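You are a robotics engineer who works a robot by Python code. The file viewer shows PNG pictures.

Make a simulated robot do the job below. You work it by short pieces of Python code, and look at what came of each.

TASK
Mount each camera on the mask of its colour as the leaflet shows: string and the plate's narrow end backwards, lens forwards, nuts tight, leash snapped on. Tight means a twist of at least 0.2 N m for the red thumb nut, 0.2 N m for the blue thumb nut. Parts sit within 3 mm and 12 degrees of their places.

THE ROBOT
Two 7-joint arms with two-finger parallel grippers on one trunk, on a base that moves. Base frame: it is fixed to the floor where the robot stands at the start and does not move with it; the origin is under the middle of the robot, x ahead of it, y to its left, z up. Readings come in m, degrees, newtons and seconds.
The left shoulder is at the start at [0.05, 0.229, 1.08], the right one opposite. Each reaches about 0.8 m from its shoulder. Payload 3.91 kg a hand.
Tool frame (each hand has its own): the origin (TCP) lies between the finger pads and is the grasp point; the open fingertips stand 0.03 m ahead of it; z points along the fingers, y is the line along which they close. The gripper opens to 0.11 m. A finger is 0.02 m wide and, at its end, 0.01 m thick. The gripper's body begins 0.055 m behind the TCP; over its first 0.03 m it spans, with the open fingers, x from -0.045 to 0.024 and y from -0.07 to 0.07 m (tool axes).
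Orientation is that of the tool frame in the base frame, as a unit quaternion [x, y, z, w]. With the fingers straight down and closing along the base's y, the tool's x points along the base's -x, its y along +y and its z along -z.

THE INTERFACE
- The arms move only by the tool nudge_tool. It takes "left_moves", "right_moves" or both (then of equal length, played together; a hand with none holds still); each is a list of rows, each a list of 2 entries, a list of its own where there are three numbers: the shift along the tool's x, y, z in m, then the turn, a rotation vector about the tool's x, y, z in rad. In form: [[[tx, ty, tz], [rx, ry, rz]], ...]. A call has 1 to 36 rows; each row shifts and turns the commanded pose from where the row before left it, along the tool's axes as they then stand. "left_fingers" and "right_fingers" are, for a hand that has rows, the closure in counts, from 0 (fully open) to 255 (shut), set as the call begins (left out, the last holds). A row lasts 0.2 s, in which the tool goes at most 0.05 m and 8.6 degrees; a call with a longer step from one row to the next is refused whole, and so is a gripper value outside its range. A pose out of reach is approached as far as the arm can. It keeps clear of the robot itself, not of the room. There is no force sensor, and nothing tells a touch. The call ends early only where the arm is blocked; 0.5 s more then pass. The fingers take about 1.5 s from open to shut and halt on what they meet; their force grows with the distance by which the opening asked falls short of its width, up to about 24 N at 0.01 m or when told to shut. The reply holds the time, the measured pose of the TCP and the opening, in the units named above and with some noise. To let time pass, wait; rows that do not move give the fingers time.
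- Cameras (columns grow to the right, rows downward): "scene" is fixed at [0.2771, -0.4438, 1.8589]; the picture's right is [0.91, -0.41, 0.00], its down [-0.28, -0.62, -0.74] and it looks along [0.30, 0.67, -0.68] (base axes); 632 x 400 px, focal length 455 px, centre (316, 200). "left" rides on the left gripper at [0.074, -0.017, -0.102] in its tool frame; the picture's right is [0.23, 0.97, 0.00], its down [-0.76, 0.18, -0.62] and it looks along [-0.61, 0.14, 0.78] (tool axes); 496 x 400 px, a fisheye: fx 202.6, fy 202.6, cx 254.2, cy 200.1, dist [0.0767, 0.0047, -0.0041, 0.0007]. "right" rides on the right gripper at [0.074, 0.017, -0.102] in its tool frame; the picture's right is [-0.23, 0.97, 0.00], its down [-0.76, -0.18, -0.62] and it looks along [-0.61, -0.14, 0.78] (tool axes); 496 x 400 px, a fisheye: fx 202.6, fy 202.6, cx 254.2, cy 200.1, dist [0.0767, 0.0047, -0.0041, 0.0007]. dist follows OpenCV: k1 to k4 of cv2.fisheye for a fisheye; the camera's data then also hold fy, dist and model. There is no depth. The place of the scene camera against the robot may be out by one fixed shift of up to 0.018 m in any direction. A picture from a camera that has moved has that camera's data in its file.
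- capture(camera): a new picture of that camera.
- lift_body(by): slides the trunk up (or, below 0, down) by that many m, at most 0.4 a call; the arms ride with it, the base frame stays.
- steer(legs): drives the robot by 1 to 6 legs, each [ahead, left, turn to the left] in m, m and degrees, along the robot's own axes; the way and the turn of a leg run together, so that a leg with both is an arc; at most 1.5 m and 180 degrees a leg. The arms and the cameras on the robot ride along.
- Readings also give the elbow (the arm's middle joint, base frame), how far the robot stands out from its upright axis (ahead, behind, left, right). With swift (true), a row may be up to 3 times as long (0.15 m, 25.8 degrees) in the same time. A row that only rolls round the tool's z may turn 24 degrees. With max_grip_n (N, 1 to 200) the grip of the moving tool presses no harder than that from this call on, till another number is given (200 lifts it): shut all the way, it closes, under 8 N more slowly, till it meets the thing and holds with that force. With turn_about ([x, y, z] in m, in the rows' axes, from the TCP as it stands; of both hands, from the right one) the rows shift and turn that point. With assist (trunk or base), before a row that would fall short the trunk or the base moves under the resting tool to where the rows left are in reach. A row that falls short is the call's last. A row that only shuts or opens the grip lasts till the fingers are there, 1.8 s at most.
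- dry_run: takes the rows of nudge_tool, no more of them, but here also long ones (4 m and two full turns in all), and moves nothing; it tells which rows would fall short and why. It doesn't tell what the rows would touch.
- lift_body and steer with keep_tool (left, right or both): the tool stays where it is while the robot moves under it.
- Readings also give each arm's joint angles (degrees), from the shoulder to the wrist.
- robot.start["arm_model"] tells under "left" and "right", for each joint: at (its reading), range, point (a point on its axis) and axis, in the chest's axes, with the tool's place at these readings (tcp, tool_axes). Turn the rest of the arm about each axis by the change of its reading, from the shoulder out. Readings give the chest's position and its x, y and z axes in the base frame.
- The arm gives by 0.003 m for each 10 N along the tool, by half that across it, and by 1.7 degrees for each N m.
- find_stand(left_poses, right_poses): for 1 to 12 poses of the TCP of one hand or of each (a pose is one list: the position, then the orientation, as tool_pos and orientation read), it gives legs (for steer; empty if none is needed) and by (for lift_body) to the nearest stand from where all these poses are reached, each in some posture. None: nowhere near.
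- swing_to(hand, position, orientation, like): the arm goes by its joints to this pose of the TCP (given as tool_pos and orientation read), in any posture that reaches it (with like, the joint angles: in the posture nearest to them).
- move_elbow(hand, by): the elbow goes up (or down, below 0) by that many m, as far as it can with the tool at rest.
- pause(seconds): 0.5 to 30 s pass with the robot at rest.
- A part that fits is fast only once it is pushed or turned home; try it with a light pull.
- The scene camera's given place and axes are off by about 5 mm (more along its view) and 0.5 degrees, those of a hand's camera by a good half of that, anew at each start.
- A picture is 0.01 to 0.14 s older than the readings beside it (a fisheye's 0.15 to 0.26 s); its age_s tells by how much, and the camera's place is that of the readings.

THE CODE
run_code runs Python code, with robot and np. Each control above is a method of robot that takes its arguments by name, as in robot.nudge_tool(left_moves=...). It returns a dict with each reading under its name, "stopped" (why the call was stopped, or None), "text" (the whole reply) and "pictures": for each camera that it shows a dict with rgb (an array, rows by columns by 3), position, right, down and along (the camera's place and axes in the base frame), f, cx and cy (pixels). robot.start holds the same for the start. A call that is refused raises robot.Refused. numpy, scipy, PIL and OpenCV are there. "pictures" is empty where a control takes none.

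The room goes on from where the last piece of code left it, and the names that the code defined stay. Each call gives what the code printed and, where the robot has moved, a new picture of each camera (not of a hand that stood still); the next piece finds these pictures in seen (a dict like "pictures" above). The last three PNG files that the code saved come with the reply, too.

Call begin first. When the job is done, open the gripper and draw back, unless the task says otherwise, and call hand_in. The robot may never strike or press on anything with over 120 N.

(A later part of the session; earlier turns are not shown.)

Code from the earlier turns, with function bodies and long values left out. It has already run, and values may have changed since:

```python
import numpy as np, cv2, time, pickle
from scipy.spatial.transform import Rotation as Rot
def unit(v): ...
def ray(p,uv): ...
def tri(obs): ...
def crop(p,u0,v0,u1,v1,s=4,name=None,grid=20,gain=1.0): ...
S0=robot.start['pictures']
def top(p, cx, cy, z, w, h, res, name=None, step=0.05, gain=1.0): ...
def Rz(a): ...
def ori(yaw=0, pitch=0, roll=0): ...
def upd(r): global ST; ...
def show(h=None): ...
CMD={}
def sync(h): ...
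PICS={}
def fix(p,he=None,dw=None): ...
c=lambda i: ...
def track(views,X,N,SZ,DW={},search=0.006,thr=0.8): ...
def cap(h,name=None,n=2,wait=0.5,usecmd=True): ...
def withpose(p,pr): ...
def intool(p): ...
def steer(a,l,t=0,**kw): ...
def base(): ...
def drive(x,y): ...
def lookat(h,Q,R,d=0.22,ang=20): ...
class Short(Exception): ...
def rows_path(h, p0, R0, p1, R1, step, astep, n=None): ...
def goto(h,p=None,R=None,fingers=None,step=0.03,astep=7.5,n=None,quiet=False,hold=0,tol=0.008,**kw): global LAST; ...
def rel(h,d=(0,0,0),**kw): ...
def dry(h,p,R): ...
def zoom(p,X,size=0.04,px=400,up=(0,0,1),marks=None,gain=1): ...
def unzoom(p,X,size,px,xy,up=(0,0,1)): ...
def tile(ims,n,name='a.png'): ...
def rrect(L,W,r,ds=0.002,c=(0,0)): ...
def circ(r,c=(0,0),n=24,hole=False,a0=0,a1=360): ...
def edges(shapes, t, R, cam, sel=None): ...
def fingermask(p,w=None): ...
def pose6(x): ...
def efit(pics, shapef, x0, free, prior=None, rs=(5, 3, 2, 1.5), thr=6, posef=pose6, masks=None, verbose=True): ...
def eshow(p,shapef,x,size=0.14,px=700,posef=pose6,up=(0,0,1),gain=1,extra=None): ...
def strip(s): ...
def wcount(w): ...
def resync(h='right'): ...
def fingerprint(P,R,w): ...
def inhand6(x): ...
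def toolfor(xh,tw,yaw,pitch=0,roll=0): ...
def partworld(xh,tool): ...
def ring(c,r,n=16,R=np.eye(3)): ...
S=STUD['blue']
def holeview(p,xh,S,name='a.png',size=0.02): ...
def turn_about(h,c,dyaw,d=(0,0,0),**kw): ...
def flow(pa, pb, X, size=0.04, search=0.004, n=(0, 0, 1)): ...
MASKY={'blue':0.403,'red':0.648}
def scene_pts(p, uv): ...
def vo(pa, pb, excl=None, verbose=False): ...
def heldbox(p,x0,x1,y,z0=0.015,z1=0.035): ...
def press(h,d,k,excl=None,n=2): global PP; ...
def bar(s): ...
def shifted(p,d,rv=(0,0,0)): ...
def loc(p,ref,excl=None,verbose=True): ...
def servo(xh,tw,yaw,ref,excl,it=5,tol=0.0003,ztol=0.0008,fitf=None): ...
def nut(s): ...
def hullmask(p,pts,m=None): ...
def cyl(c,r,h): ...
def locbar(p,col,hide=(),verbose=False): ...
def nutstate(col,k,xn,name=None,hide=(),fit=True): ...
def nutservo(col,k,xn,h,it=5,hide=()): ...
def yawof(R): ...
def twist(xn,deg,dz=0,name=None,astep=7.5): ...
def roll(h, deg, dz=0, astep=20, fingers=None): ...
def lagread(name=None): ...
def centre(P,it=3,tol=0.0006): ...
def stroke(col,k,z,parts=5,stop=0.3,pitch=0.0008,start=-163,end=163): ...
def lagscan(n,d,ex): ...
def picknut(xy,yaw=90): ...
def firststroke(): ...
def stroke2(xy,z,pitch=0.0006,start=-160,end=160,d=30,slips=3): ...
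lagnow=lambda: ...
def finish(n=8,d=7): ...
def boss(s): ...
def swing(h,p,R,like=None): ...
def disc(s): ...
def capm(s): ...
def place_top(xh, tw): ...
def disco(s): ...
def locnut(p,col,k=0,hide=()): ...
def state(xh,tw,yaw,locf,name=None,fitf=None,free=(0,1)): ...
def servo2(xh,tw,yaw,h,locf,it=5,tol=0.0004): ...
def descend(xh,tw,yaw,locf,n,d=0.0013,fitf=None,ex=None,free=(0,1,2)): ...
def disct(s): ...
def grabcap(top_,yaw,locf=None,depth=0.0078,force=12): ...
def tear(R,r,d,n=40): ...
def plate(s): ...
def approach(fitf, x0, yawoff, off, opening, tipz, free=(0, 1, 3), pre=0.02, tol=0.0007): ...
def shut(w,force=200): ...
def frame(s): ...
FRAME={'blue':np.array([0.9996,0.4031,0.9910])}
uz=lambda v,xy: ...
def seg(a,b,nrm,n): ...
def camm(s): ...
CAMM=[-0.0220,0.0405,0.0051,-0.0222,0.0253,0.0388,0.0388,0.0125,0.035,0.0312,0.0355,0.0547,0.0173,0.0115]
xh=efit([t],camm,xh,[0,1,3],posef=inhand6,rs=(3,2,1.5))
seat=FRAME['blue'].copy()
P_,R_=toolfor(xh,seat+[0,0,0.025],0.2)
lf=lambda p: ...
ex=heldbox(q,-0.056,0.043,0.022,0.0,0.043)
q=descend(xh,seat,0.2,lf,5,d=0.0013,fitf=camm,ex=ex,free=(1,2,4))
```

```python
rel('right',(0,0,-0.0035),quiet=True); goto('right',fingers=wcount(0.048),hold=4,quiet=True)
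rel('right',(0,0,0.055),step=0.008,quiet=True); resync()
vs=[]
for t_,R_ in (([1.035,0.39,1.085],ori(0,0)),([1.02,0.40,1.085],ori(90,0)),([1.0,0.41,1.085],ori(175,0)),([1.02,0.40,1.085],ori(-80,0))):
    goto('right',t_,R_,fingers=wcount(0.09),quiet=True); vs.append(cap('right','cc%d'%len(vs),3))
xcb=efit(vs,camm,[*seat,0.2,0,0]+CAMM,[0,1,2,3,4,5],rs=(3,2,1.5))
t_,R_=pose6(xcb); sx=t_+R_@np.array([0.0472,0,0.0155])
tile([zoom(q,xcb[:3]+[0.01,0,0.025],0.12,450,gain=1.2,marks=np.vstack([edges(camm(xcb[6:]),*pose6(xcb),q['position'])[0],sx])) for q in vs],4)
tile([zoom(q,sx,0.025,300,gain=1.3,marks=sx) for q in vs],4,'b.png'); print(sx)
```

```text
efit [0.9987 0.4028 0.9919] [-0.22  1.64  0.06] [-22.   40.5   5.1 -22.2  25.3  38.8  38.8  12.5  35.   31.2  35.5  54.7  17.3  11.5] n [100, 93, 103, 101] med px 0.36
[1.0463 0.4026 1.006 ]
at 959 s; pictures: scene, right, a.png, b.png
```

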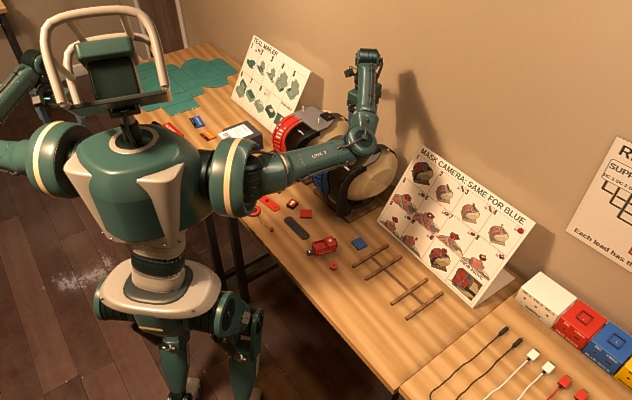

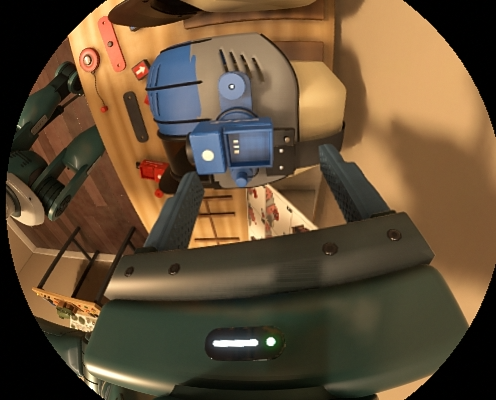

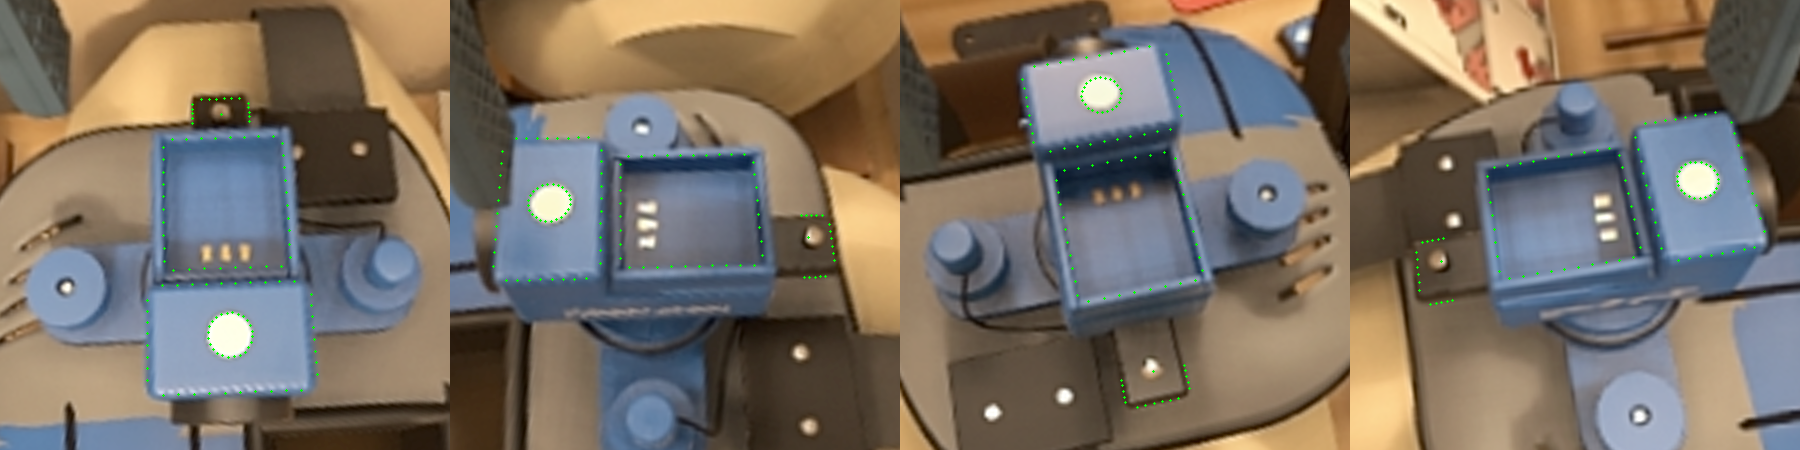

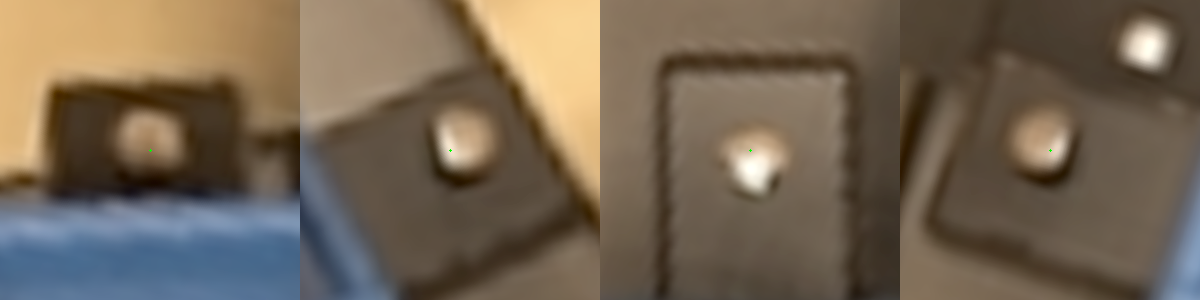

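```python
ball,e=tri([(q,unzoom(q,sx,0.025,300,xy)) for q,xy in zip(vs,((150,143),(164,143),(153,158),(142,142)))]); print('ball',ball,e)
xcb=efit(vs,camm,[0.9996,0.4031,0.991,0.0,0,0]+CAMM,[1,3]+list(range(6,20)),rs=(2,1.5,1.2))
Z=np.array([0.9987,0.4028,0.9919])+[0.01,0,0.025]
print('contact',tri([(q,unzoom(q,Z,0.12,450,xy)) for q,xy in zip(vs,((226,254),(198,226),(217,194),(255,217)))]))
tile([top(q,1.012,0.403,0.991+0.035,0.06,0.06,0.06/450,step=0.005,gain=1.2) for q in vs],4,'b.png')
goto('right',[0.90,0.42,1.09],ori(0,0)); goto('right',[0.80,0.45,1.03],ori(0,0)); drive(0.27,0.50)
goto('right',[0.80,0.575,0.92],ori(0,0)); resync()
bs=[]
for t_,R_ in (([0.80,0.565,0.85],ori(0,0)),([0.79,0.57,0.85],ori(100,0)),([0.79,0.56,0.85],ori(-70,0))):
    goto('right',t_,R_,fingers=wcount(0.07),quiet=True); bs.append(cap('right','bt%d'%len(bs),3)); print(ST['right_joint angles'])
tile([top(q,0.80,0.575,0.775,0.08,0.08,0.08/450,step=0.01,gain=1.2) for q in bs],3)
```

```text
ball [1.0467 0.4024 1.0072] [array([-0.2,  0.3]), array([0.8, 0.1]), array([-0.5, -0.9]), array([-0.4,  0.2])]
efit [0.9996 0.4028 0.991 ] [-0.1  0.   0. ] [-21.69  41.91   5.03 -22.49  24.34  38.42  40.68  12.62  36.04  31.65  35.07  55.55  16.67  11.23] n [106, 102, 89, 105] med px 0.29
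contact (array([1.0007, 0.4025, 1.0183]), [array([-0.4,  0.4]), array([1. , 0.2]), array([-0.3, -0.6]), array([ 0.1, -0. ])])
right at [0.898  0.4213 1.0917] ypr [ 0.2 -0.2  0. ] err [-2.   1.3  1.7] [0.  0.2 0.2] w 0.0899
right at [0.7965 0.4504 1.0311] ypr [-0.  -0.3 -0.2] err [-3.5  0.4  1.1] [-0.2  0.3 -0. ] w 0.0899
left p [0.2036 1.0708 1.0867] ypr [45.6  0.1 -0.1] w 0.1098 q [32.0, 78.4, -10.7, 108.6, 87.2, -113.7, 22.3] elb [-0.041  0.945  1.157]
right p [0.7489 0.5931 1.0306] ypr [-0.  -0.4 -0.1] w 0.0899 q [70.4, 61.7, -62.9, 115.3, 86.0, -102.7, 96.4] elb [0.761 0.302 1.156]
base [0.2677 0.4993 0.    ] 57.8 chest [0.2674 0.4979 1.2028] t 965.3
right at [0.8003 0.5745 0.9193] ypr [-0.   0.2 -0.1] err [ 0.3 -0.5 -0.7] [-0.1 -0.2 -0. ] w 0.0899
[50.8, 62.8, -70.0, 100.8, 70.2, -78.1, 82.4]
STOPPED: stopped in row 14 (right hand): the arm was blocked; the commanded pose is now the measured one
['stopped in row 14 (right hand): the arm was blocked; the commanded pose is now the measured one']
Traceback (most recent call last):
  File "code99", line 11, in <module>
    goto('right',t_,R_,fingers=wcount(0.07),quiet=True); bs.append(cap('right','bt%d'%len(bs),3)); print(ST['right_joint angles'])
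    ~~~~^^^^^^^^^^^^^^^^^^^^^^^^^^^^^^^^^^^^^^^^^^^^^^^
Short: time: 972.5
left_tool_pos: [-0.0282, 1.0893, 1.087]
left_orientation: [-0.483, 0.876, 0.0, 0.001]
left_width: 0.1098
left_joint angles: [31.8, 78.5, -10.7, 108.6, 87.2, -113.4, 22.3]
left_elbow: [-0.2415, 0.9132, 1.1576]
right_tool_pos: [0.6633, 0.6978, 0.8473]
right_orientation: [-0.706, 0.707, 0.0
at 973 s; pictures: scene, right, left, b.png
```

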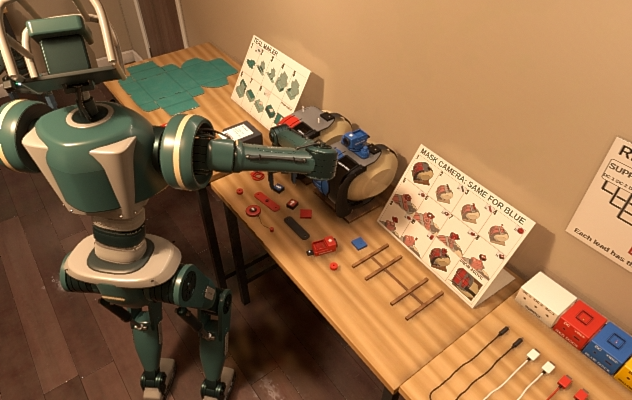

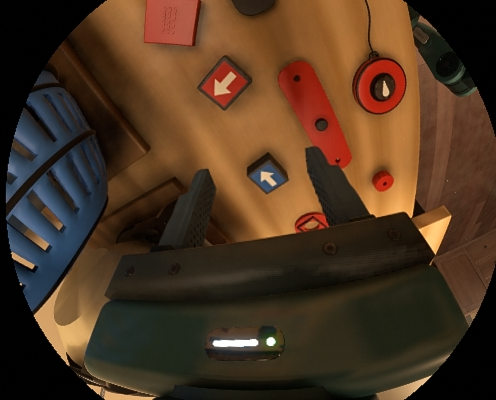

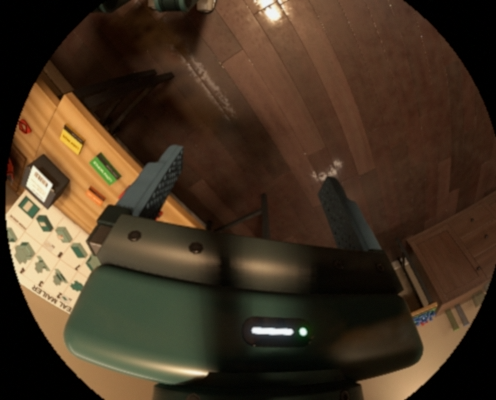

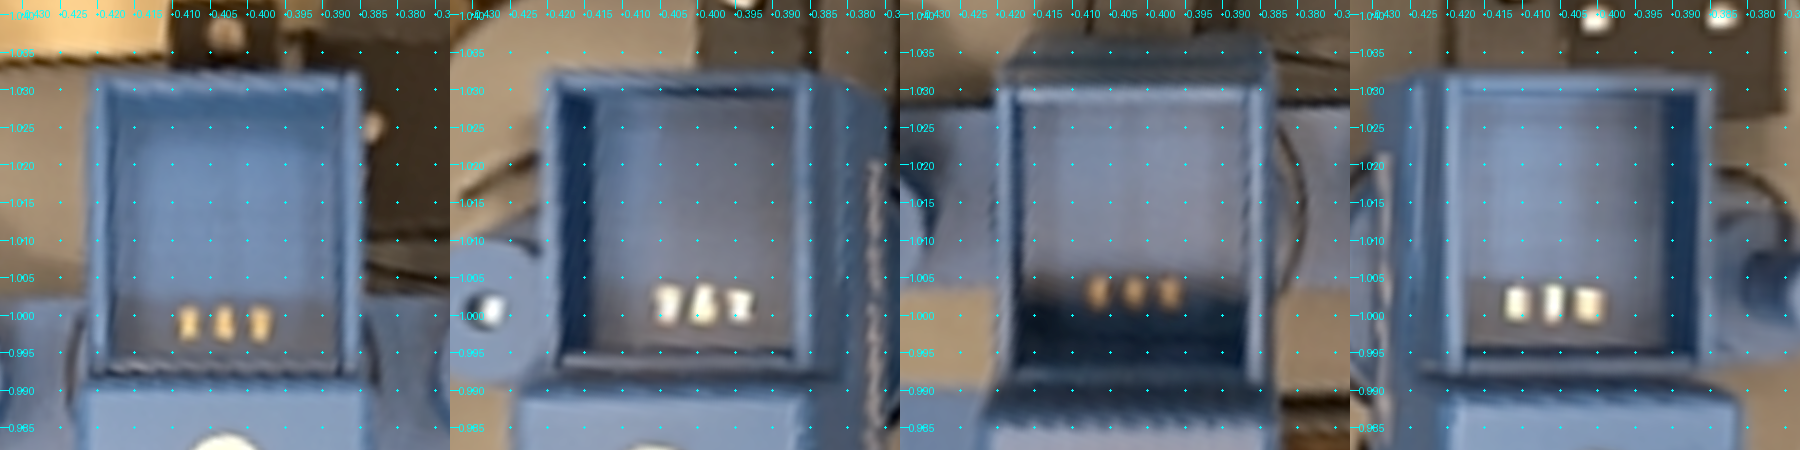

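```python
print(LAST['text']); show()
p=cap('scene','sc1',3); 
tile([crop(S0['scene'],250,90,420,240,5,grid=0),crop(p,250,90,420,240,5,grid=0)],2)
```

```text
time: 972.5
left_tool_pos: [-0.0282, 1.0893, 1.087]
left_orientation: [-0.483, 0.876, 0.0, 0.001]
left_width: 0.1098
left_joint angles: [31.8, 78.5, -10.7, 108.6, 87.2, -113.4, 22.3]
left_elbow: [-0.2415, 0.9132, 1.1576]
right_tool_pos: [0.6633, 0.6978, 0.8473]
right_orientation: [-0.706, 0.707, 0.022, 0.02]
right_width: 0.0699
right_joint angles: [52.9, 69.2, -76.3, 105.4, 71.5, -69.9, 5.1]
right_elbow: [0.6699, 0.3992, 1.1305]
right joints allow a turn about the tool's z of: [170.0, -170.0]
trunk travel left (down, up): [-0.424, 0.079]
robot x, y, heading: [0.1553, 0.5447, 57.8]
stands out: [0.45, 0.295, 0.596, 0.577]
chest position: [0.1545, 0.5427, 1.2046]
chest axes: [[0.5348, 0.845, 0.0006], [-0.845, 0.5348, 0.0006], [0.0002, -0.0008, 1.0]]
stopped in row 14 (right hand): the arm was blocked; the commanded pose is now the measured one
left p [0.2045 1.0703 1.087 ] ypr [45.4  0.1 -0.1] w 0.1098 q [31.8, 78.5, -10.7, 108.6, 87.2, -113.4, 22.3] elb [-0.041  0.944  1.158]
right p [0.7967 0.5405 0.8473] ypr [77.6  3.4  0.2] w 0.0699 q [52.9, 69.2, -76.3, 105.4, 71.5, -69.9, 5.1] elb [0.74  0.247 1.13 ]
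base [0.2678 0.4991 0.    ] 57.8 chest [0.2666 0.4973 1.2046] t 972.5
at 973 s; pictures: scene, a.png
```

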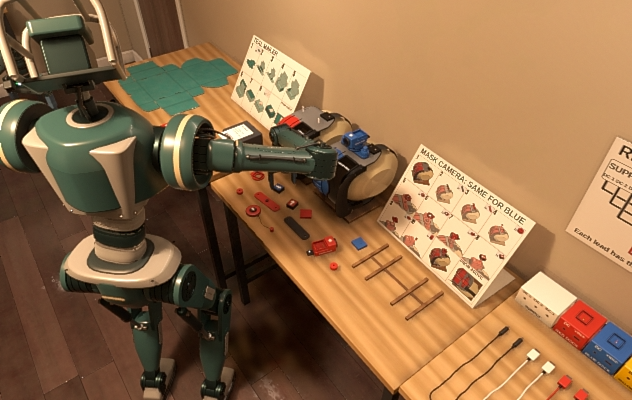

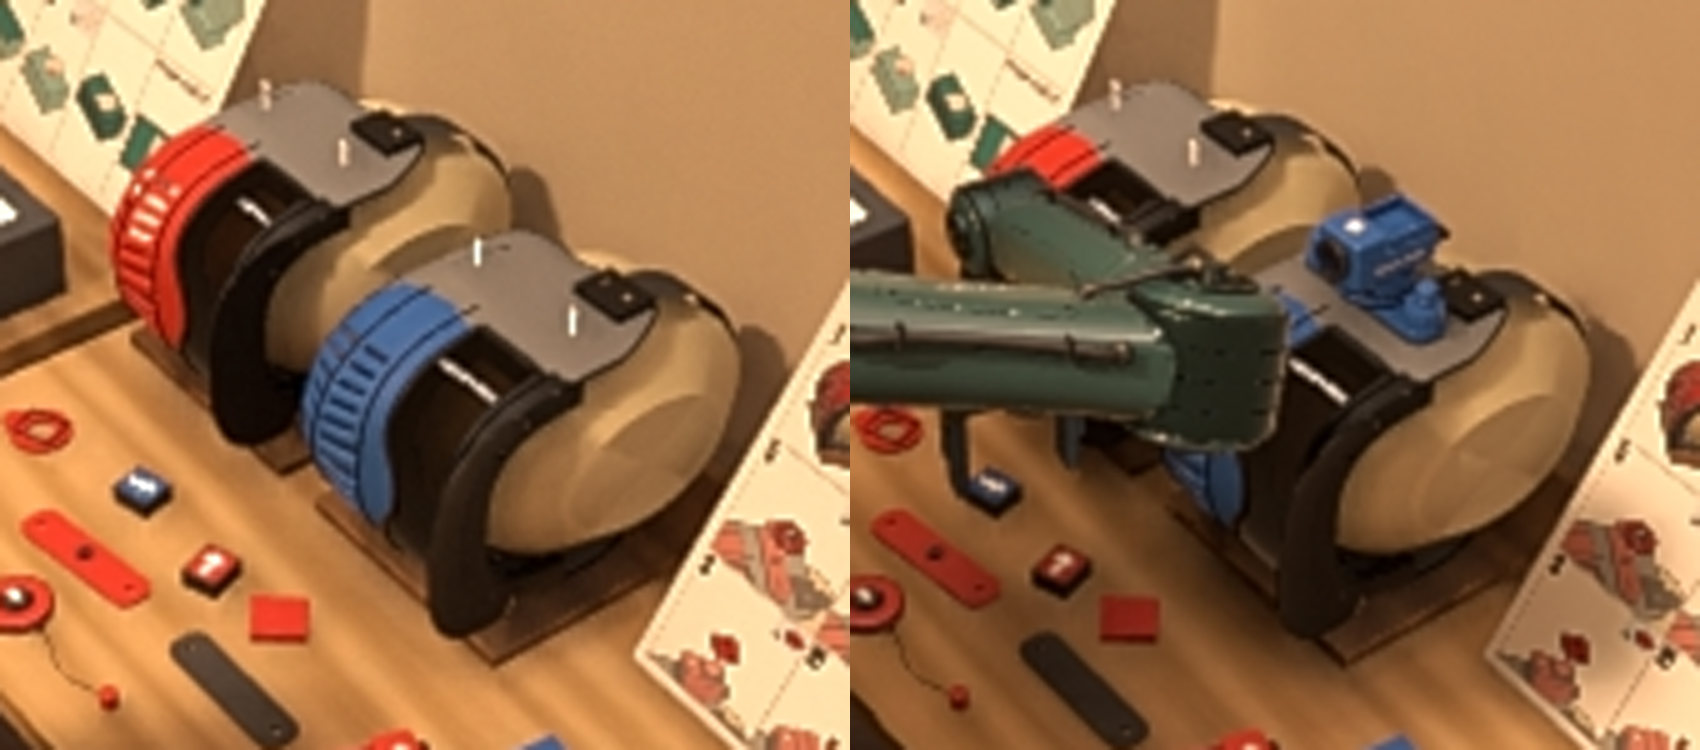

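```python
sync('right')
goto('right',CMD['right'][0]+[-0.04,-0.004,0.0],step=0.01,tol=0.02); goto('right',[0.74,0.55,0.90],ori(30,0),step=0.015,astep=5); goto('right',[0.74,0.55,0.95],ori(0,0)); resync()
t=intool(cap('right',None,1))
for uv in ((108,297),(120,255),(432,258),(407,214),(85,362),(468,327),(100,310),(440,270)):
    d=ray(t,uv); print(uv,t['position']+d*(0.024-t['position'][0])/d[0])
goto('right',[0.93,0.55,1.10],ori(0,0)) if False else None
goto('right',[0.78,0.55,1.08],ori(0,0)); goto('right',[0.92,0.55,1.10],ori(0,0)); p=cap('right','mm0'); goto('right',[0.92,0.66,1.10],ori(0,0)); p2=cap('right','mm1')
tile([top(p,0.88,0.56,0.87,0.5,0.2,0.0004,step=0.02,gain=1.4),top(p2,0.88,0.56,0.87,0.5,0.2,0.0004,step=0.02,gain=1.4)],1)
```

```text
right at [0.7579 0.5365 0.8494] ypr [78.3  2.4 -0. ] err [0.6 0.9 1.4] [-0.3 -0.2  0.2] w 0.0699
right at [0.738  0.5497 0.9024] ypr [29.9  0.2 -0.2] err [-2.  -0.3  2.4] [-0.1 -0.2 -0.1] w 0.0699
right at [0.7367 0.5491 0.9515] ypr [0.4 0.2 0.1] err [-3.3 -0.9  1.5] [ 0.1 -0.2  0.4] w 0.0699
(108, 297) [ 0.024  -0.0507 -0.0752]
(120, 255) [ 0.024  -0.055  -0.0558]
(432, 258) [ 0.024   0.0528 -0.0753]
(407, 214) [ 0.024   0.0543 -0.0577]
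(85, 362) [ 0.024  -0.0502 -0.0987]
(468, 327) [ 0.024   0.0524 -0.0957]
(100, 310) [ 0.024  -0.0522 -0.0805]
(440, 270) [ 0.024   0.053  -0.0794]
right at [0.7816 0.552  1.0792] ypr [-0.1 -0.1 -0.2] err [ 1.6  2.  -0.8] [-0.2  0.1 -0.1] w 0.0699
right at [0.9226 0.5525 1.0989] ypr [-0.1 -0.1 -0.2] err [ 2.6  2.5 -1.1] [-0.2  0.1 -0.1] w 0.0699
right at [0.9238 0.6624 1.0976] ypr [-0.1 -0.1 -0.2] err [ 3.8  2.4 -2.4] [-0.2  0.1 -0.1] w 0.0699
at 984 s; pictures: scene, right, a.png
```

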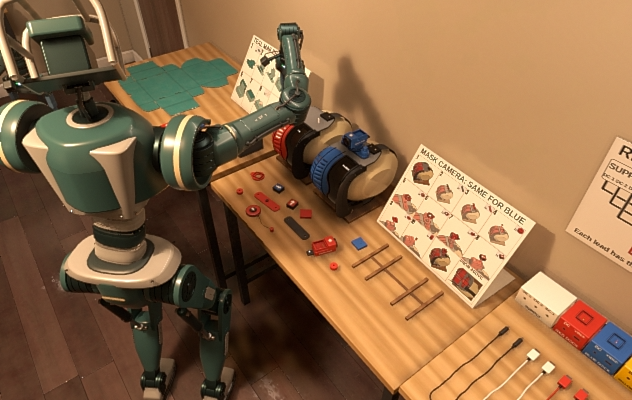

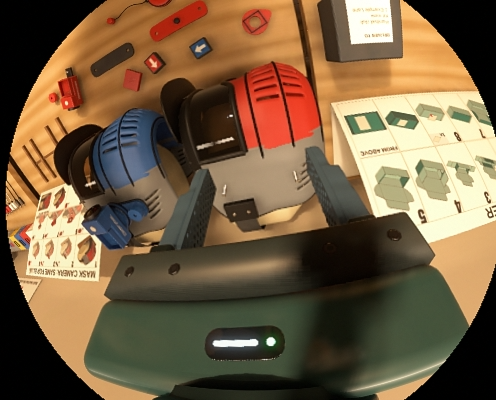

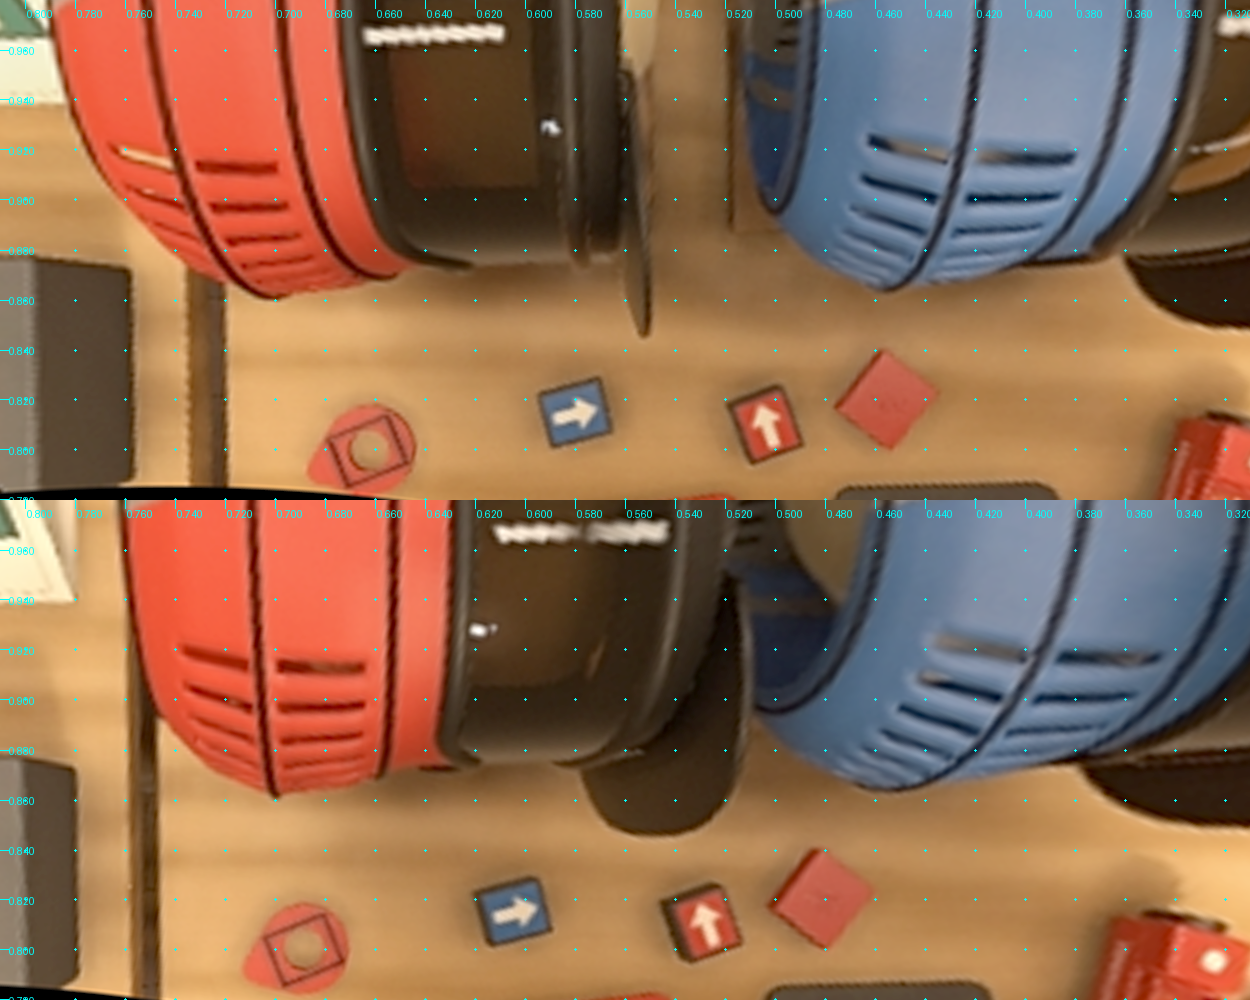

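```python
lib10=r'''
def handpts(w):
    P=[]
    for s in (-1,1):
        P+=[[x,s*(w/2+y),z] for x in (-0.011,0.011) for y,z in ((0.01,0.03),(0.011,0.008),(0.017,0.005),(0.017,-0.025),(0.02,-0.055))]
    P+=[[x,y,z] for z in (-0.055,-0.07,-0.085,-0.10,-0.12) for x in np.linspace(-0.045,0.026,9) for y in (-0.06,0.06)]
    P+=[[x,y,z] for z in (-0.055,-0.07,-0.085,-0.10,-0.12) for y in np.linspace(-0.06,0.06,15) for x in (-0.045,0.026)]
    P+=[[0.074+a,0.017+b,-0.102+c] for a in (-0.025,0,0.028) for b in (-0.025,0,0.025) for c in (-0.03,0.012)]
    return np.array(P)
def clearance(p,R,w):
    P=np.asarray(p)+handpts(w)@R.T; out=[]
    def ell(cx,cz,a,b,y0,y1):
        u=(P[:,0]-cx); v=(P[:,2]-cz); r=np.hypot(u/a,v/b); d=(r-1)*r/np.maximum(np.hypot(u/a**2,v/b**2),1e-6)
        dy=np.maximum(y0-P[:,1],P[:,1]-y1)
        return np.where((d>0)&(dy>0),np.hypot(d,dy),np.maximum(d,dy)).min()
    for y in MASKY.values():
        out+=[ell(0.99,0.866,0.129,0.101,y-0.02,y+0.11),ell(0.99,0.866,0.119,0.101,y-0.09,y),ell(0.935,0.867,0.092,0.10,y-0.103,y-0.085)]
    return min(out)
_goto=goto if goto.__name__=='goto' else _goto
def goto_safe(h,p=None,R=None,fingers=None,minclear=0.008,**kw):
    if h=='right' and (p is not None or R is not None):
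        p0,R0=CMD[h]; p1=p0 if p is None else np.asarray(p,float); R1=R0 if R is None else R
        if min(p0[2],p1[2])<0.995:
            w=max(ST['right_width'],0 if fingers is None else 0.1102-0.00043*fingers); a,B=p0.copy(),R0.copy(); c=1
            for t,r in rows_path(h,p0,R0,p1,R1,0.01,4):
                a=a+B@t; B=B@Rot.from_rotvec(r).as_matrix()
                if a[2]<0.995: c=min(c,clearance(a,B,w))
            if c<minclear: raise Short('not moved: clearance to a mask %.3f'%c)
    return _goto(h,p,R,fingers,**kw)
goto=goto_safe
'''
open('lib10.py','w').write(lib10); exec(lib10)
print('the bump pose',clearance([0.795,0.567,0.85],ori(50,0),0.07))
def batt(s): return [(*rrect(s[0],s[1],0.001,(12,10,0)),-s[2],0)]
for pit in (0,15,25): print(pit,clearance(np.array([0.805,0.575,0.768])-0.03*ori(13,pit)[:,2],ori(13,pit),0.05))
vs=[PICS[k] for k in ('bt0','s4','r0','r1')]; vs[1]=fix(vs[1])
xbt=efit(vs,batt,[0.805,0.578,0.775,103,0,0,0.034,0.030,0.015],[0,1,2,3,6,7,8],rs=(5,3,2,1.5))
xrt=efit(vs,batt,[0.797,0.485,0.775,196,0,0,0.034,0.030,0.015],[0,1,2,3,6,7,8],rs=(5,3,2,1.5))
tile([eshow(q,batt,x_,0.06,350,gain=1.3) for x_ in (xbt,xrt) for q in vs],4)
```

```text
the bump pose -0.006893901073519393
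0 -0.006715823795694353
15 0.009487176212902643
25 0.025687360650904427
efit [0.8037 0.5822 0.7743] [104.61   0.     0.  ] [32.18 29.8  14.65] n [42, 31, 44, 5] med px 0.22
efit [0.7967 0.4836 0.7766] [200.33   0.     0.  ] [32.17 27.69 17.79] n [41, 43, 37, 44] med px 0.14
at 984 s; pictures: a.png
```

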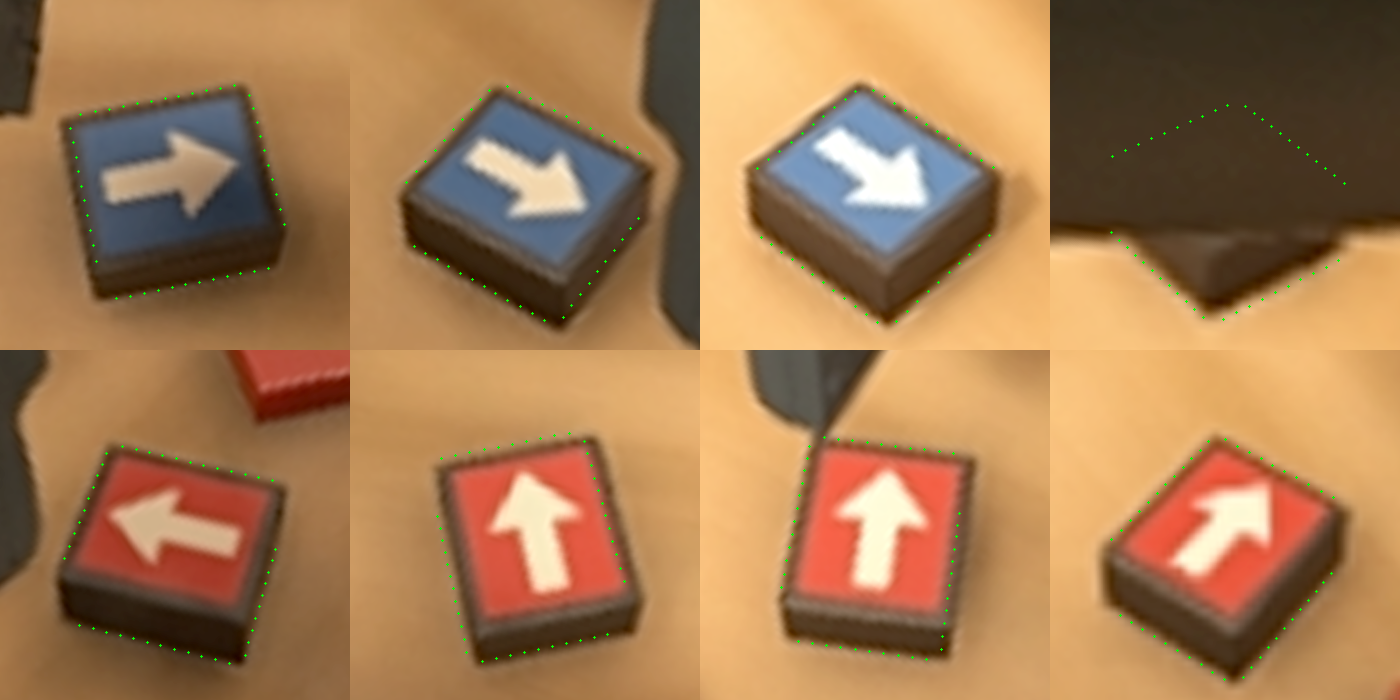

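```python
def batt(s):
    # outer box, label, arrow (pointing to -x)
    P,N=rrect(s[3],s[4],0.0003,(10,8,0))
    return [(*rrect(s[0],s[1],0.001,(12,10,0)),-s[2],0),(P,N,None,0)]
xrt=efit(vs,batt,[0.797,0.4836,0.7755,200,0,0,0.0345,0.030,0.0155,0.029,0.0245],[0,1,2,3,6,7,8,9,10],rs=(1.5,1.2,1))
xbt=efit(vs[:3],batt,[0.8035,0.5825,0.7755,104.6,0,0]+list(xrt[6:]),[0,1,2,3,6,7,8,9,10],rs=(1.5,1.2,1))
BATT=list((xrt[6:]+xbt[6:])/2)
def tiltgrab(x_,fitf,yawoff,w,pitch=25,tipz=0.767):
    R_=ori(x_[3]+yawoff,pitch); fw=Rz(x_[3]+yawoff)[:,0]
    tg=lambda x_:np.array([x_[0],x_[1],tipz])+0.002*fw-0.03*R_[:,2]
    goto('right',tg(x_)+[-0.03,0,0.10],R_,fingers=wcount(w+0.018)); resync()
    goto('right',tg(x_)+[0,0,0.025],step=0.015); p=cap('right',None,2)
    x_=efit([p],fitf,x_,[0,1,3],rs=(2,1.5,1)); R_=ori(x_[3]+yawoff,pitch); CMD['right']=p['tool']
    goto('right',tg(x_),R_,step=0.006); p=cap('right',None,2,usecmd=False); e=tg(x_)-p['tool'][0]
    if np.linalg.norm(e)>0.0015: rel('right',e*0.8); p=cap('right',None,2,usecmd=False)
    shut(w); z0=CMD['right'][0][2]; rel('right',(-0.003,0,0.03),step=0.008)
    return p['tool'][0][2],R_,eshow(p,fitf,x_,0.08,450,gain=1.3)
goto('right',[0.76,0.58,1.08],ori(0,0))
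zg,Rg,im0=tiltgrab(xbt,batt,-90,0.034); tile([im0],1); show('right')
```

```text
efit [0.7965 0.4836 0.7776] [199.85   0.     0.  ] [31.4  26.94 19.38 28.89 26.63] n [78, 78, 69, 78] med px 0.26
efit [0.8032 0.5819 0.7778] [104.54   0.     0.  ] [30.39 27.04 20.34 30.53 26.18] n [76, 52, 80] med px 0.23
right at [0.7636 0.5827 1.0802] ypr [-0.1  0.1 -0.1] err [3.6 2.7 0.2] [-0.1 -0.1 -0.1] w 0.0699
right at [0.7651 0.5803 0.8925] ypr [14.7 24.8 -0.3] err [ 2.2  1.1 -1.7] [-0.3  0.2  0.1] w 0.0519
right at [0.7934 0.5793 0.8202] ypr [14.6 24.9 -0.1] err [0.5 0.  1. ] [ 0.1  0.  -0. ] w 0.0519
efit [0.8021 0.5821 0.7778] [104.08   0.     0.  ] [30.39 27.04 20.34 30.53 26.18] n [75] med px 0.29
right at [0.7904 0.5804 0.7946] ypr [14.  24.9 -0.2] err [-1.3  0.9  0.4] [-0.2  0.1 -0.2] w 0.0519
right at [0.7935 0.5804 0.7929] ypr [14.  24.9 -0.1] err [ 0.1  1.7 -1. ] [-0.1  0.1 -0.1] w 0.0519
opening 0.0333
right at [0.7894 0.578  0.8229] ypr [14.1 24.9 -0.1] err [-1.  -0.7 -1. ] [-0.2  0.1 -0. ] w 0.0333
right p [0.7894 0.578  0.8229] ypr [14.1 24.9 -0.1] w 0.0333 q [56.2, 61.9, -89.9, 112.8, 36.1, -70.6, 96.5] elb [0.748 0.283 1.108]
at 998 s; pictures: scene, right, a.png
```

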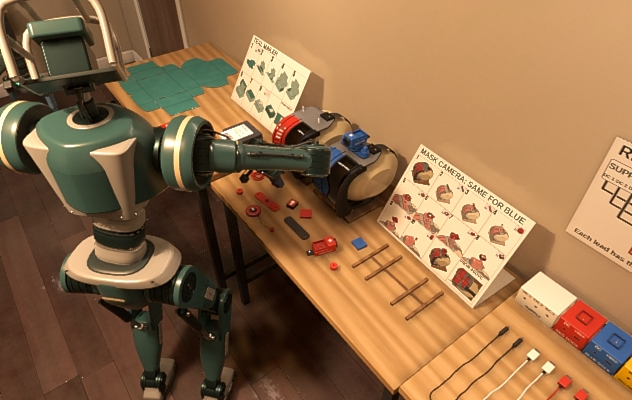

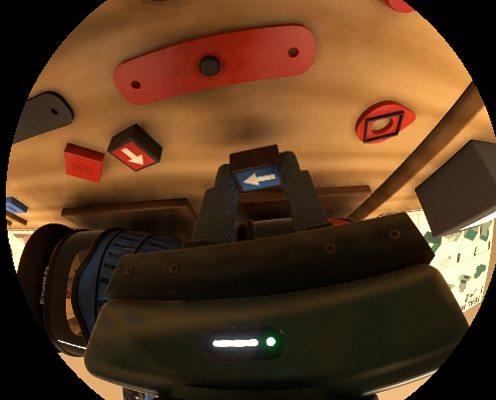

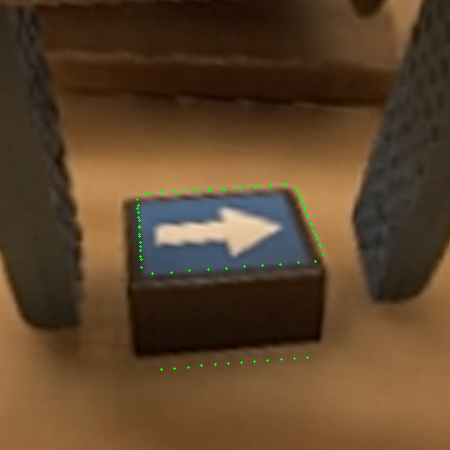

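```python
def setdown(xy,R_,z,w):
    tp=np.array([*xy,0.767])-0.03*R_[:,2]; tp[2]=z
    goto('right',tp+[0,0,0.04],R_); resync(); goto('right',tp+[0,0,0.004],step=0.008)
    p=cap('right',None,1,usecmd=False); rel('right',(0,0,z-p['tool'][0][2]-0.0003),n=3)
    goto('right',fingers=wcount(w+0.014),hold=4,quiet=True); rel('right',(0,0,0.05),step=0.012,quiet=True)
goto('right',[0.76,0.52,0.87]); drive(0.19,0.36)
setdown((0.675,0.335),ori(0,25),zg,0.034); show('right')
bs=[]
for t_,R_ in (([0.70,0.325,0.84],ori(0,0)),([0.665,0.345,0.84],ori(170,0)),([0.675,0.345,0.84],ori(90,0))):
    goto('right',t_,R_,fingers=wcount(0.06),quiet=True); bs.append(cap('right','bt%d'%len(bs),3)); print(ST['right_joint angles'])
tile([top(q,0.675,0.335,0.775,0.06,0.06,0.06/500,step=0.005,gain=1.3) for q in bs],3)
```

```text
right at [0.7605 0.5188 0.8703] ypr [14.  25.  -0.2] err [ 0.5 -1.2  0.3] [-0.1 -0.  -0.1] w 0.0333
left p [0.1269 0.929  1.087 ] ypr [45.3 -0.   0. ] w 0.1098 q [32.9, 78.3, -11.0, 108.5, 87.3, -114.2, 22.4] elb [-0.121  0.802  1.154]
right p [0.6811 0.3772 0.8709] ypr [14.  25.  -0.2] w 0.0333 q [55.7, 75.7, -88.5, 129.3, 36.1, -73.1, 97.5] elb [0.65  0.08  1.147]
base [0.1859 0.3576 0.    ] 57.7 chest [0.1866 0.3579 1.2009] t 1000.9
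right at [0.6618 0.3368 0.8317] ypr [-0.2 24.8 -0.1] err [-0.5  1.8 -1.7] [-0.1  0.2 -0.2] w 0.0333
right at [0.6615 0.3347 0.7992] ypr [-0.1 24.7 -0.1] err [-0.8 -0.3  1.8] [-0.1  0.2 -0. ] w 0.0333
right at [0.6624 0.3357 0.7935] ypr [-0.  25.  -0.1] err [0.1 0.7 2.5] [-0.1 -0.  -0.1] w 0.0333
right p [0.6622 0.3359 0.8432] ypr [-0.  25.  -0.1] w 0.0469 q [47.5, 77.0, -88.6, 131.0, 30.1, -76.4, 114.3] elb [0.643 0.07  1.142]
[53.0, 80.9, -82.8, 113.3, 72.0, -65.3, 81.3]
[58.4, 77.9, -90.3, 118.2, 68.0, -66.0, -79.7]
[53.1, 77.6, -83.6, 116.2, 68.9, -67.1, -2.4]
at 1019 s; pictures: scene, right, left, a.png
```

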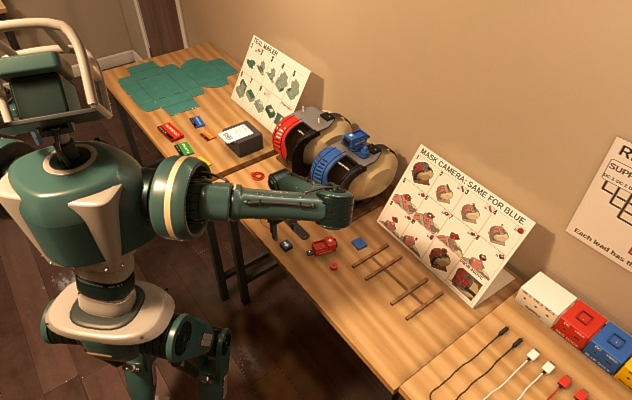

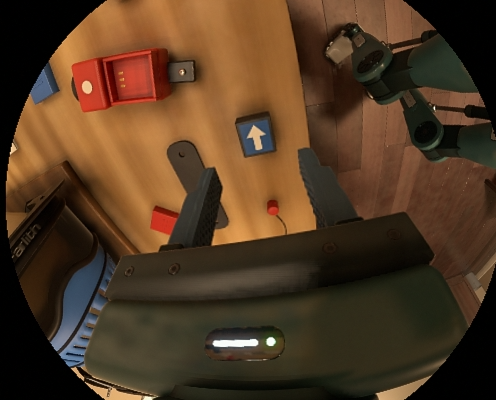

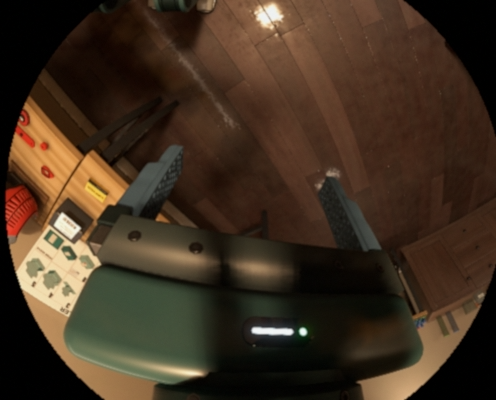

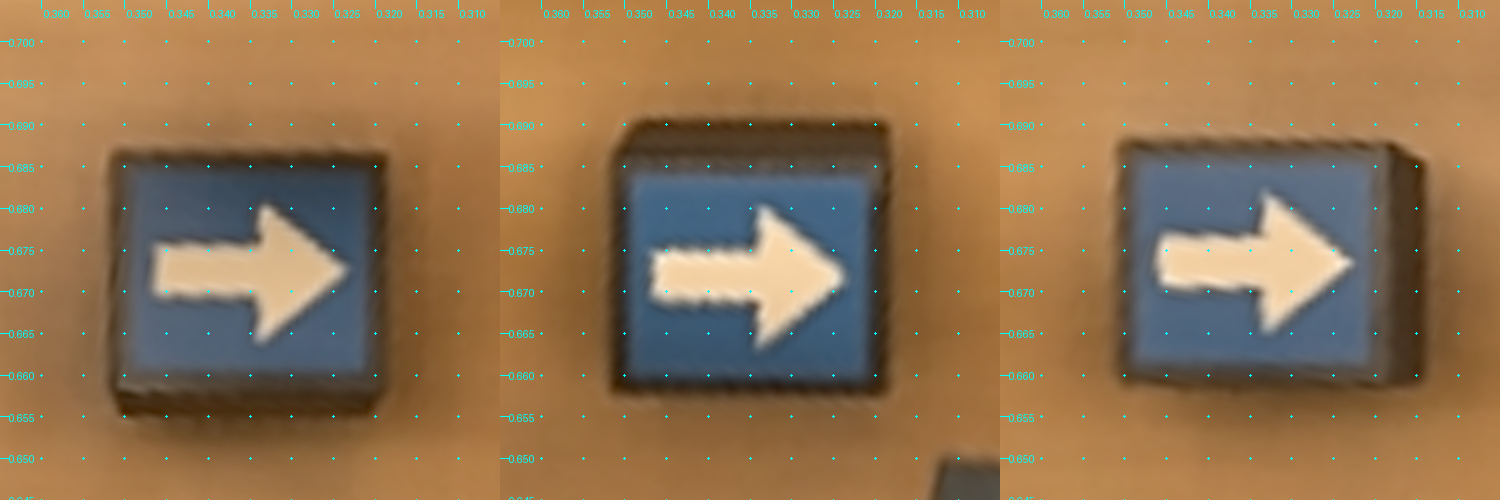

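```python
def arrow(s):
    a,b,h,H=0.0116,0.0009,0.0031,0.0086; out=[]
    nn=unit([-H,(a-b)])
    for sg in (1,-1):
        out+=[(*seg((a-0.001,sg*h),(0.001,sg*h),(0,sg),8),None,0),(*seg((-b-0.0015,sg*H*0.86),(-a+0.002,sg*H*0.187),(nn[0],sg*nn[1]),9),None,0),(*seg((-b,sg*0.0045),(-b,sg*0.007),(1,0),3),None,0)]
    return out+[(*seg((a,-0.002),(a,0.002),(1,0),4),None,0)]
xbt=efit(bs,arrow,[0.6725,0.335,0.7755,90,0,0],[0,1,2,3],rs=(2.5,1.5,1.2))
xh,p=approach(arrow,xbt,0,(0,0),0.046,xbt[2]-0.0052); print(xh[:6])
shut(0.030); rel('right',(0,0,0.03),step=0.006); p=cap('right','bt4',3); t=intool(p)
xh=efit([t],arrow,xh,[0,1,3],posef=inhand6,rs=(2,1.5))
tile([eshow(t,arrow,xh,0.06,500,posef=inhand6,up=(0,0,-1),gain=1.3,extra=[inhand6(xh)[0]+inhand6(xh)[1]@np.array([a*0.0168,b*0.0148,c]) for a in(-1,1) for b in (-1,1) for c in (0,-0.0155)])],1)
```

```text
efit [0.6724 0.3348 0.7759] [89.73  0.    0.  ] [] n [44, 44, 23] med px 0.16
right at [0.6726 0.3347 0.8375] ypr [90.2  0.1  0.1] err [ 0.3 -0.1  1.8] [0.1 0.1 0.5] w 0.0459
efit [0.6727 0.3343 0.7759] [89.03  0.    0.  ] [] n [44] med px 0.06
grip point - tcp [ 0.68 -0.5  -4.23] yaw err 0.9
grip point - tcp [-0.34 -0.23  0.16] yaw err 0.9
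[   0.0002    0.0004    0.0246 -179.1201    0.        0.    ]
opening 0.029
right at [0.6732 0.3335 0.8318] ypr [88.7 -0.  -0.2] err [-0.1 -0.3  0.9] [-0.  -0.2 -0.3] w 0.029
efit [ 0.0001 -0.0001  0.0246] [-180.68    0.      0.  ] [] n [44] med px 0.10
at 1029 s; pictures: scene, right, a.png
```

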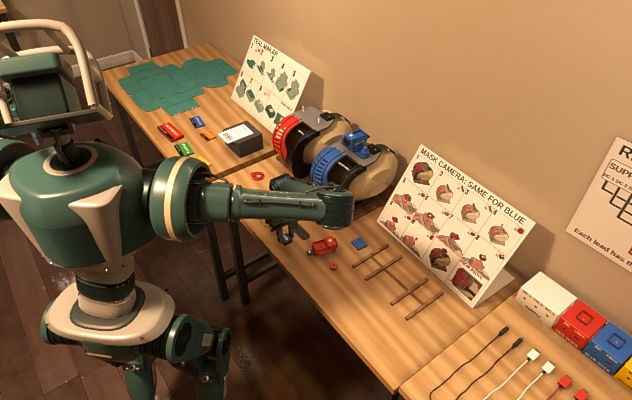

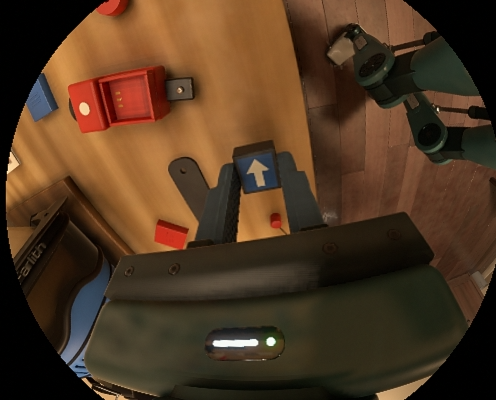

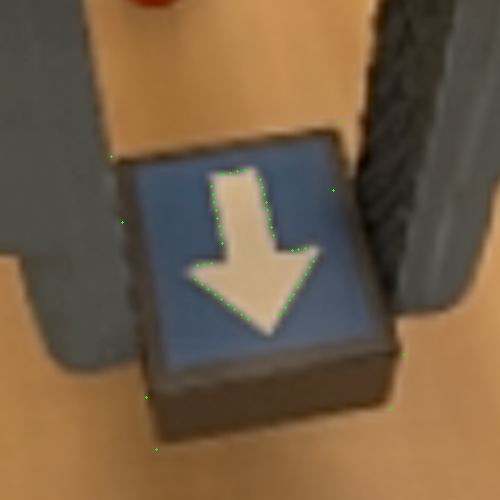

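```python
xh[3]=-180.2
BTN={'blue':np.array([0.9779,0.4028,1.0329])}; BAY={'blue':np.array([1.0122,0.4028,1.026])}
def locbtn(p,col):
    x=efit([p],lambda s:[(*circ(0.00503,n=32),None,0)],[*BTN[col],0,0,0],[0,1],rs=(4,2.5,1.5),verbose=False)
    return shifted(p,BTN[col]-x[:3])
goto('right',[0.70,0.30,0.95],ori(50,0)); goto('right',[0.74,0.27,1.10],ori(0,0)); drive(0.32,0.38)
seat=BAY['blue']+[0,0,0.007]
P_,R_=toolfor(xh,seat+[0,0,0.04],-0.1); goto('right',P_,R_); resync(); show('right')
lf=lambda p:locbtn(p,'blue')
q=servo2(xh,seat,-0.1,0.0115,lf,6,tol=0.0004)
rim=BAY['blue']+np.c_[rrect(0.036,0.0316,0.0005,(10,8,0))[0],np.zeros(36)]
tile([zoom(q,seat,0.11,600,gain=1.2,marks=np.vstack([rim,ring(BTN['blue'],0.005),ring([*S[1][:2],0.9909],0.012,24)]))],1)
```

```text
right at [0.7007 0.3007 0.9478] ypr [49.6  0.2  0.3] err [ 0.7  0.7 -2.2] [ 0.3  0.1 -0.4] w 0.029
right at [0.7395 0.2687 1.0973] ypr [-0.6  0.1  0.2] err [-0.5 -1.3 -2.7] [ 0.2 -0.1 -0.6] w 0.029
left p [0.2618 0.9534 1.0876] ypr [45.3  0.1  0.1] w 0.1098 q [32.7, 78.3, -11.0, 108.5, 87.3, -114.1, 22.4] elb [0.016 0.826 1.155]
right p [0.8733 0.2916 1.0978] ypr [-0.5  0.3  0.2] w 0.029 q [75.2, 94.3, -59.3, 113.8, 97.5, -103.8, 66.5] elb [0.739 0.035 1.211]
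base [0.3208 0.3833 0.    ] 57.6 chest [0.3215 0.3799 1.201 ] t 1034.8
right at [1.0124 0.4033 1.0982] ypr [-0.   0.3 -0. ] err [0.1 0.4 0.6] [-0.  -0.3 -0.1] w 0.029
right p [1.0125 0.4032 1.0982] ypr [-0.   0.3 -0. ] w 0.029 q [82.4, 60.3, -60.6, 70.4, 78.0, -109.9, 52.2] elb [0.82  0.191 1.191]
part - seat mm [ 0.5  -0.65 41.53] yaw -0.1 loc-cmd [ 0.2 -0.5  0.1] w 0.029 
part - seat mm [-0.07 -0.22 10.1 ] yaw -0.1 loc-cmd [ 0.3 -0.9 -1.3] w 0.029 
part - seat mm [-0.07 -0.53 11.29] yaw -0.0 loc-cmd [ 0.3 -1.4 -1.5] w 0.029 
part - seat mm [-0.7   0.1  11.75] yaw -0.1 loc-cmd [-0.4 -1.1 -1.2] w 0.029 
part - seat mm [ 0.04 -0.31 11.96] yaw -0.1 loc-cmd [-0.2 -1.5 -0.8] w 0.029
at 1043 s; pictures: scene, right, left, a.png
```

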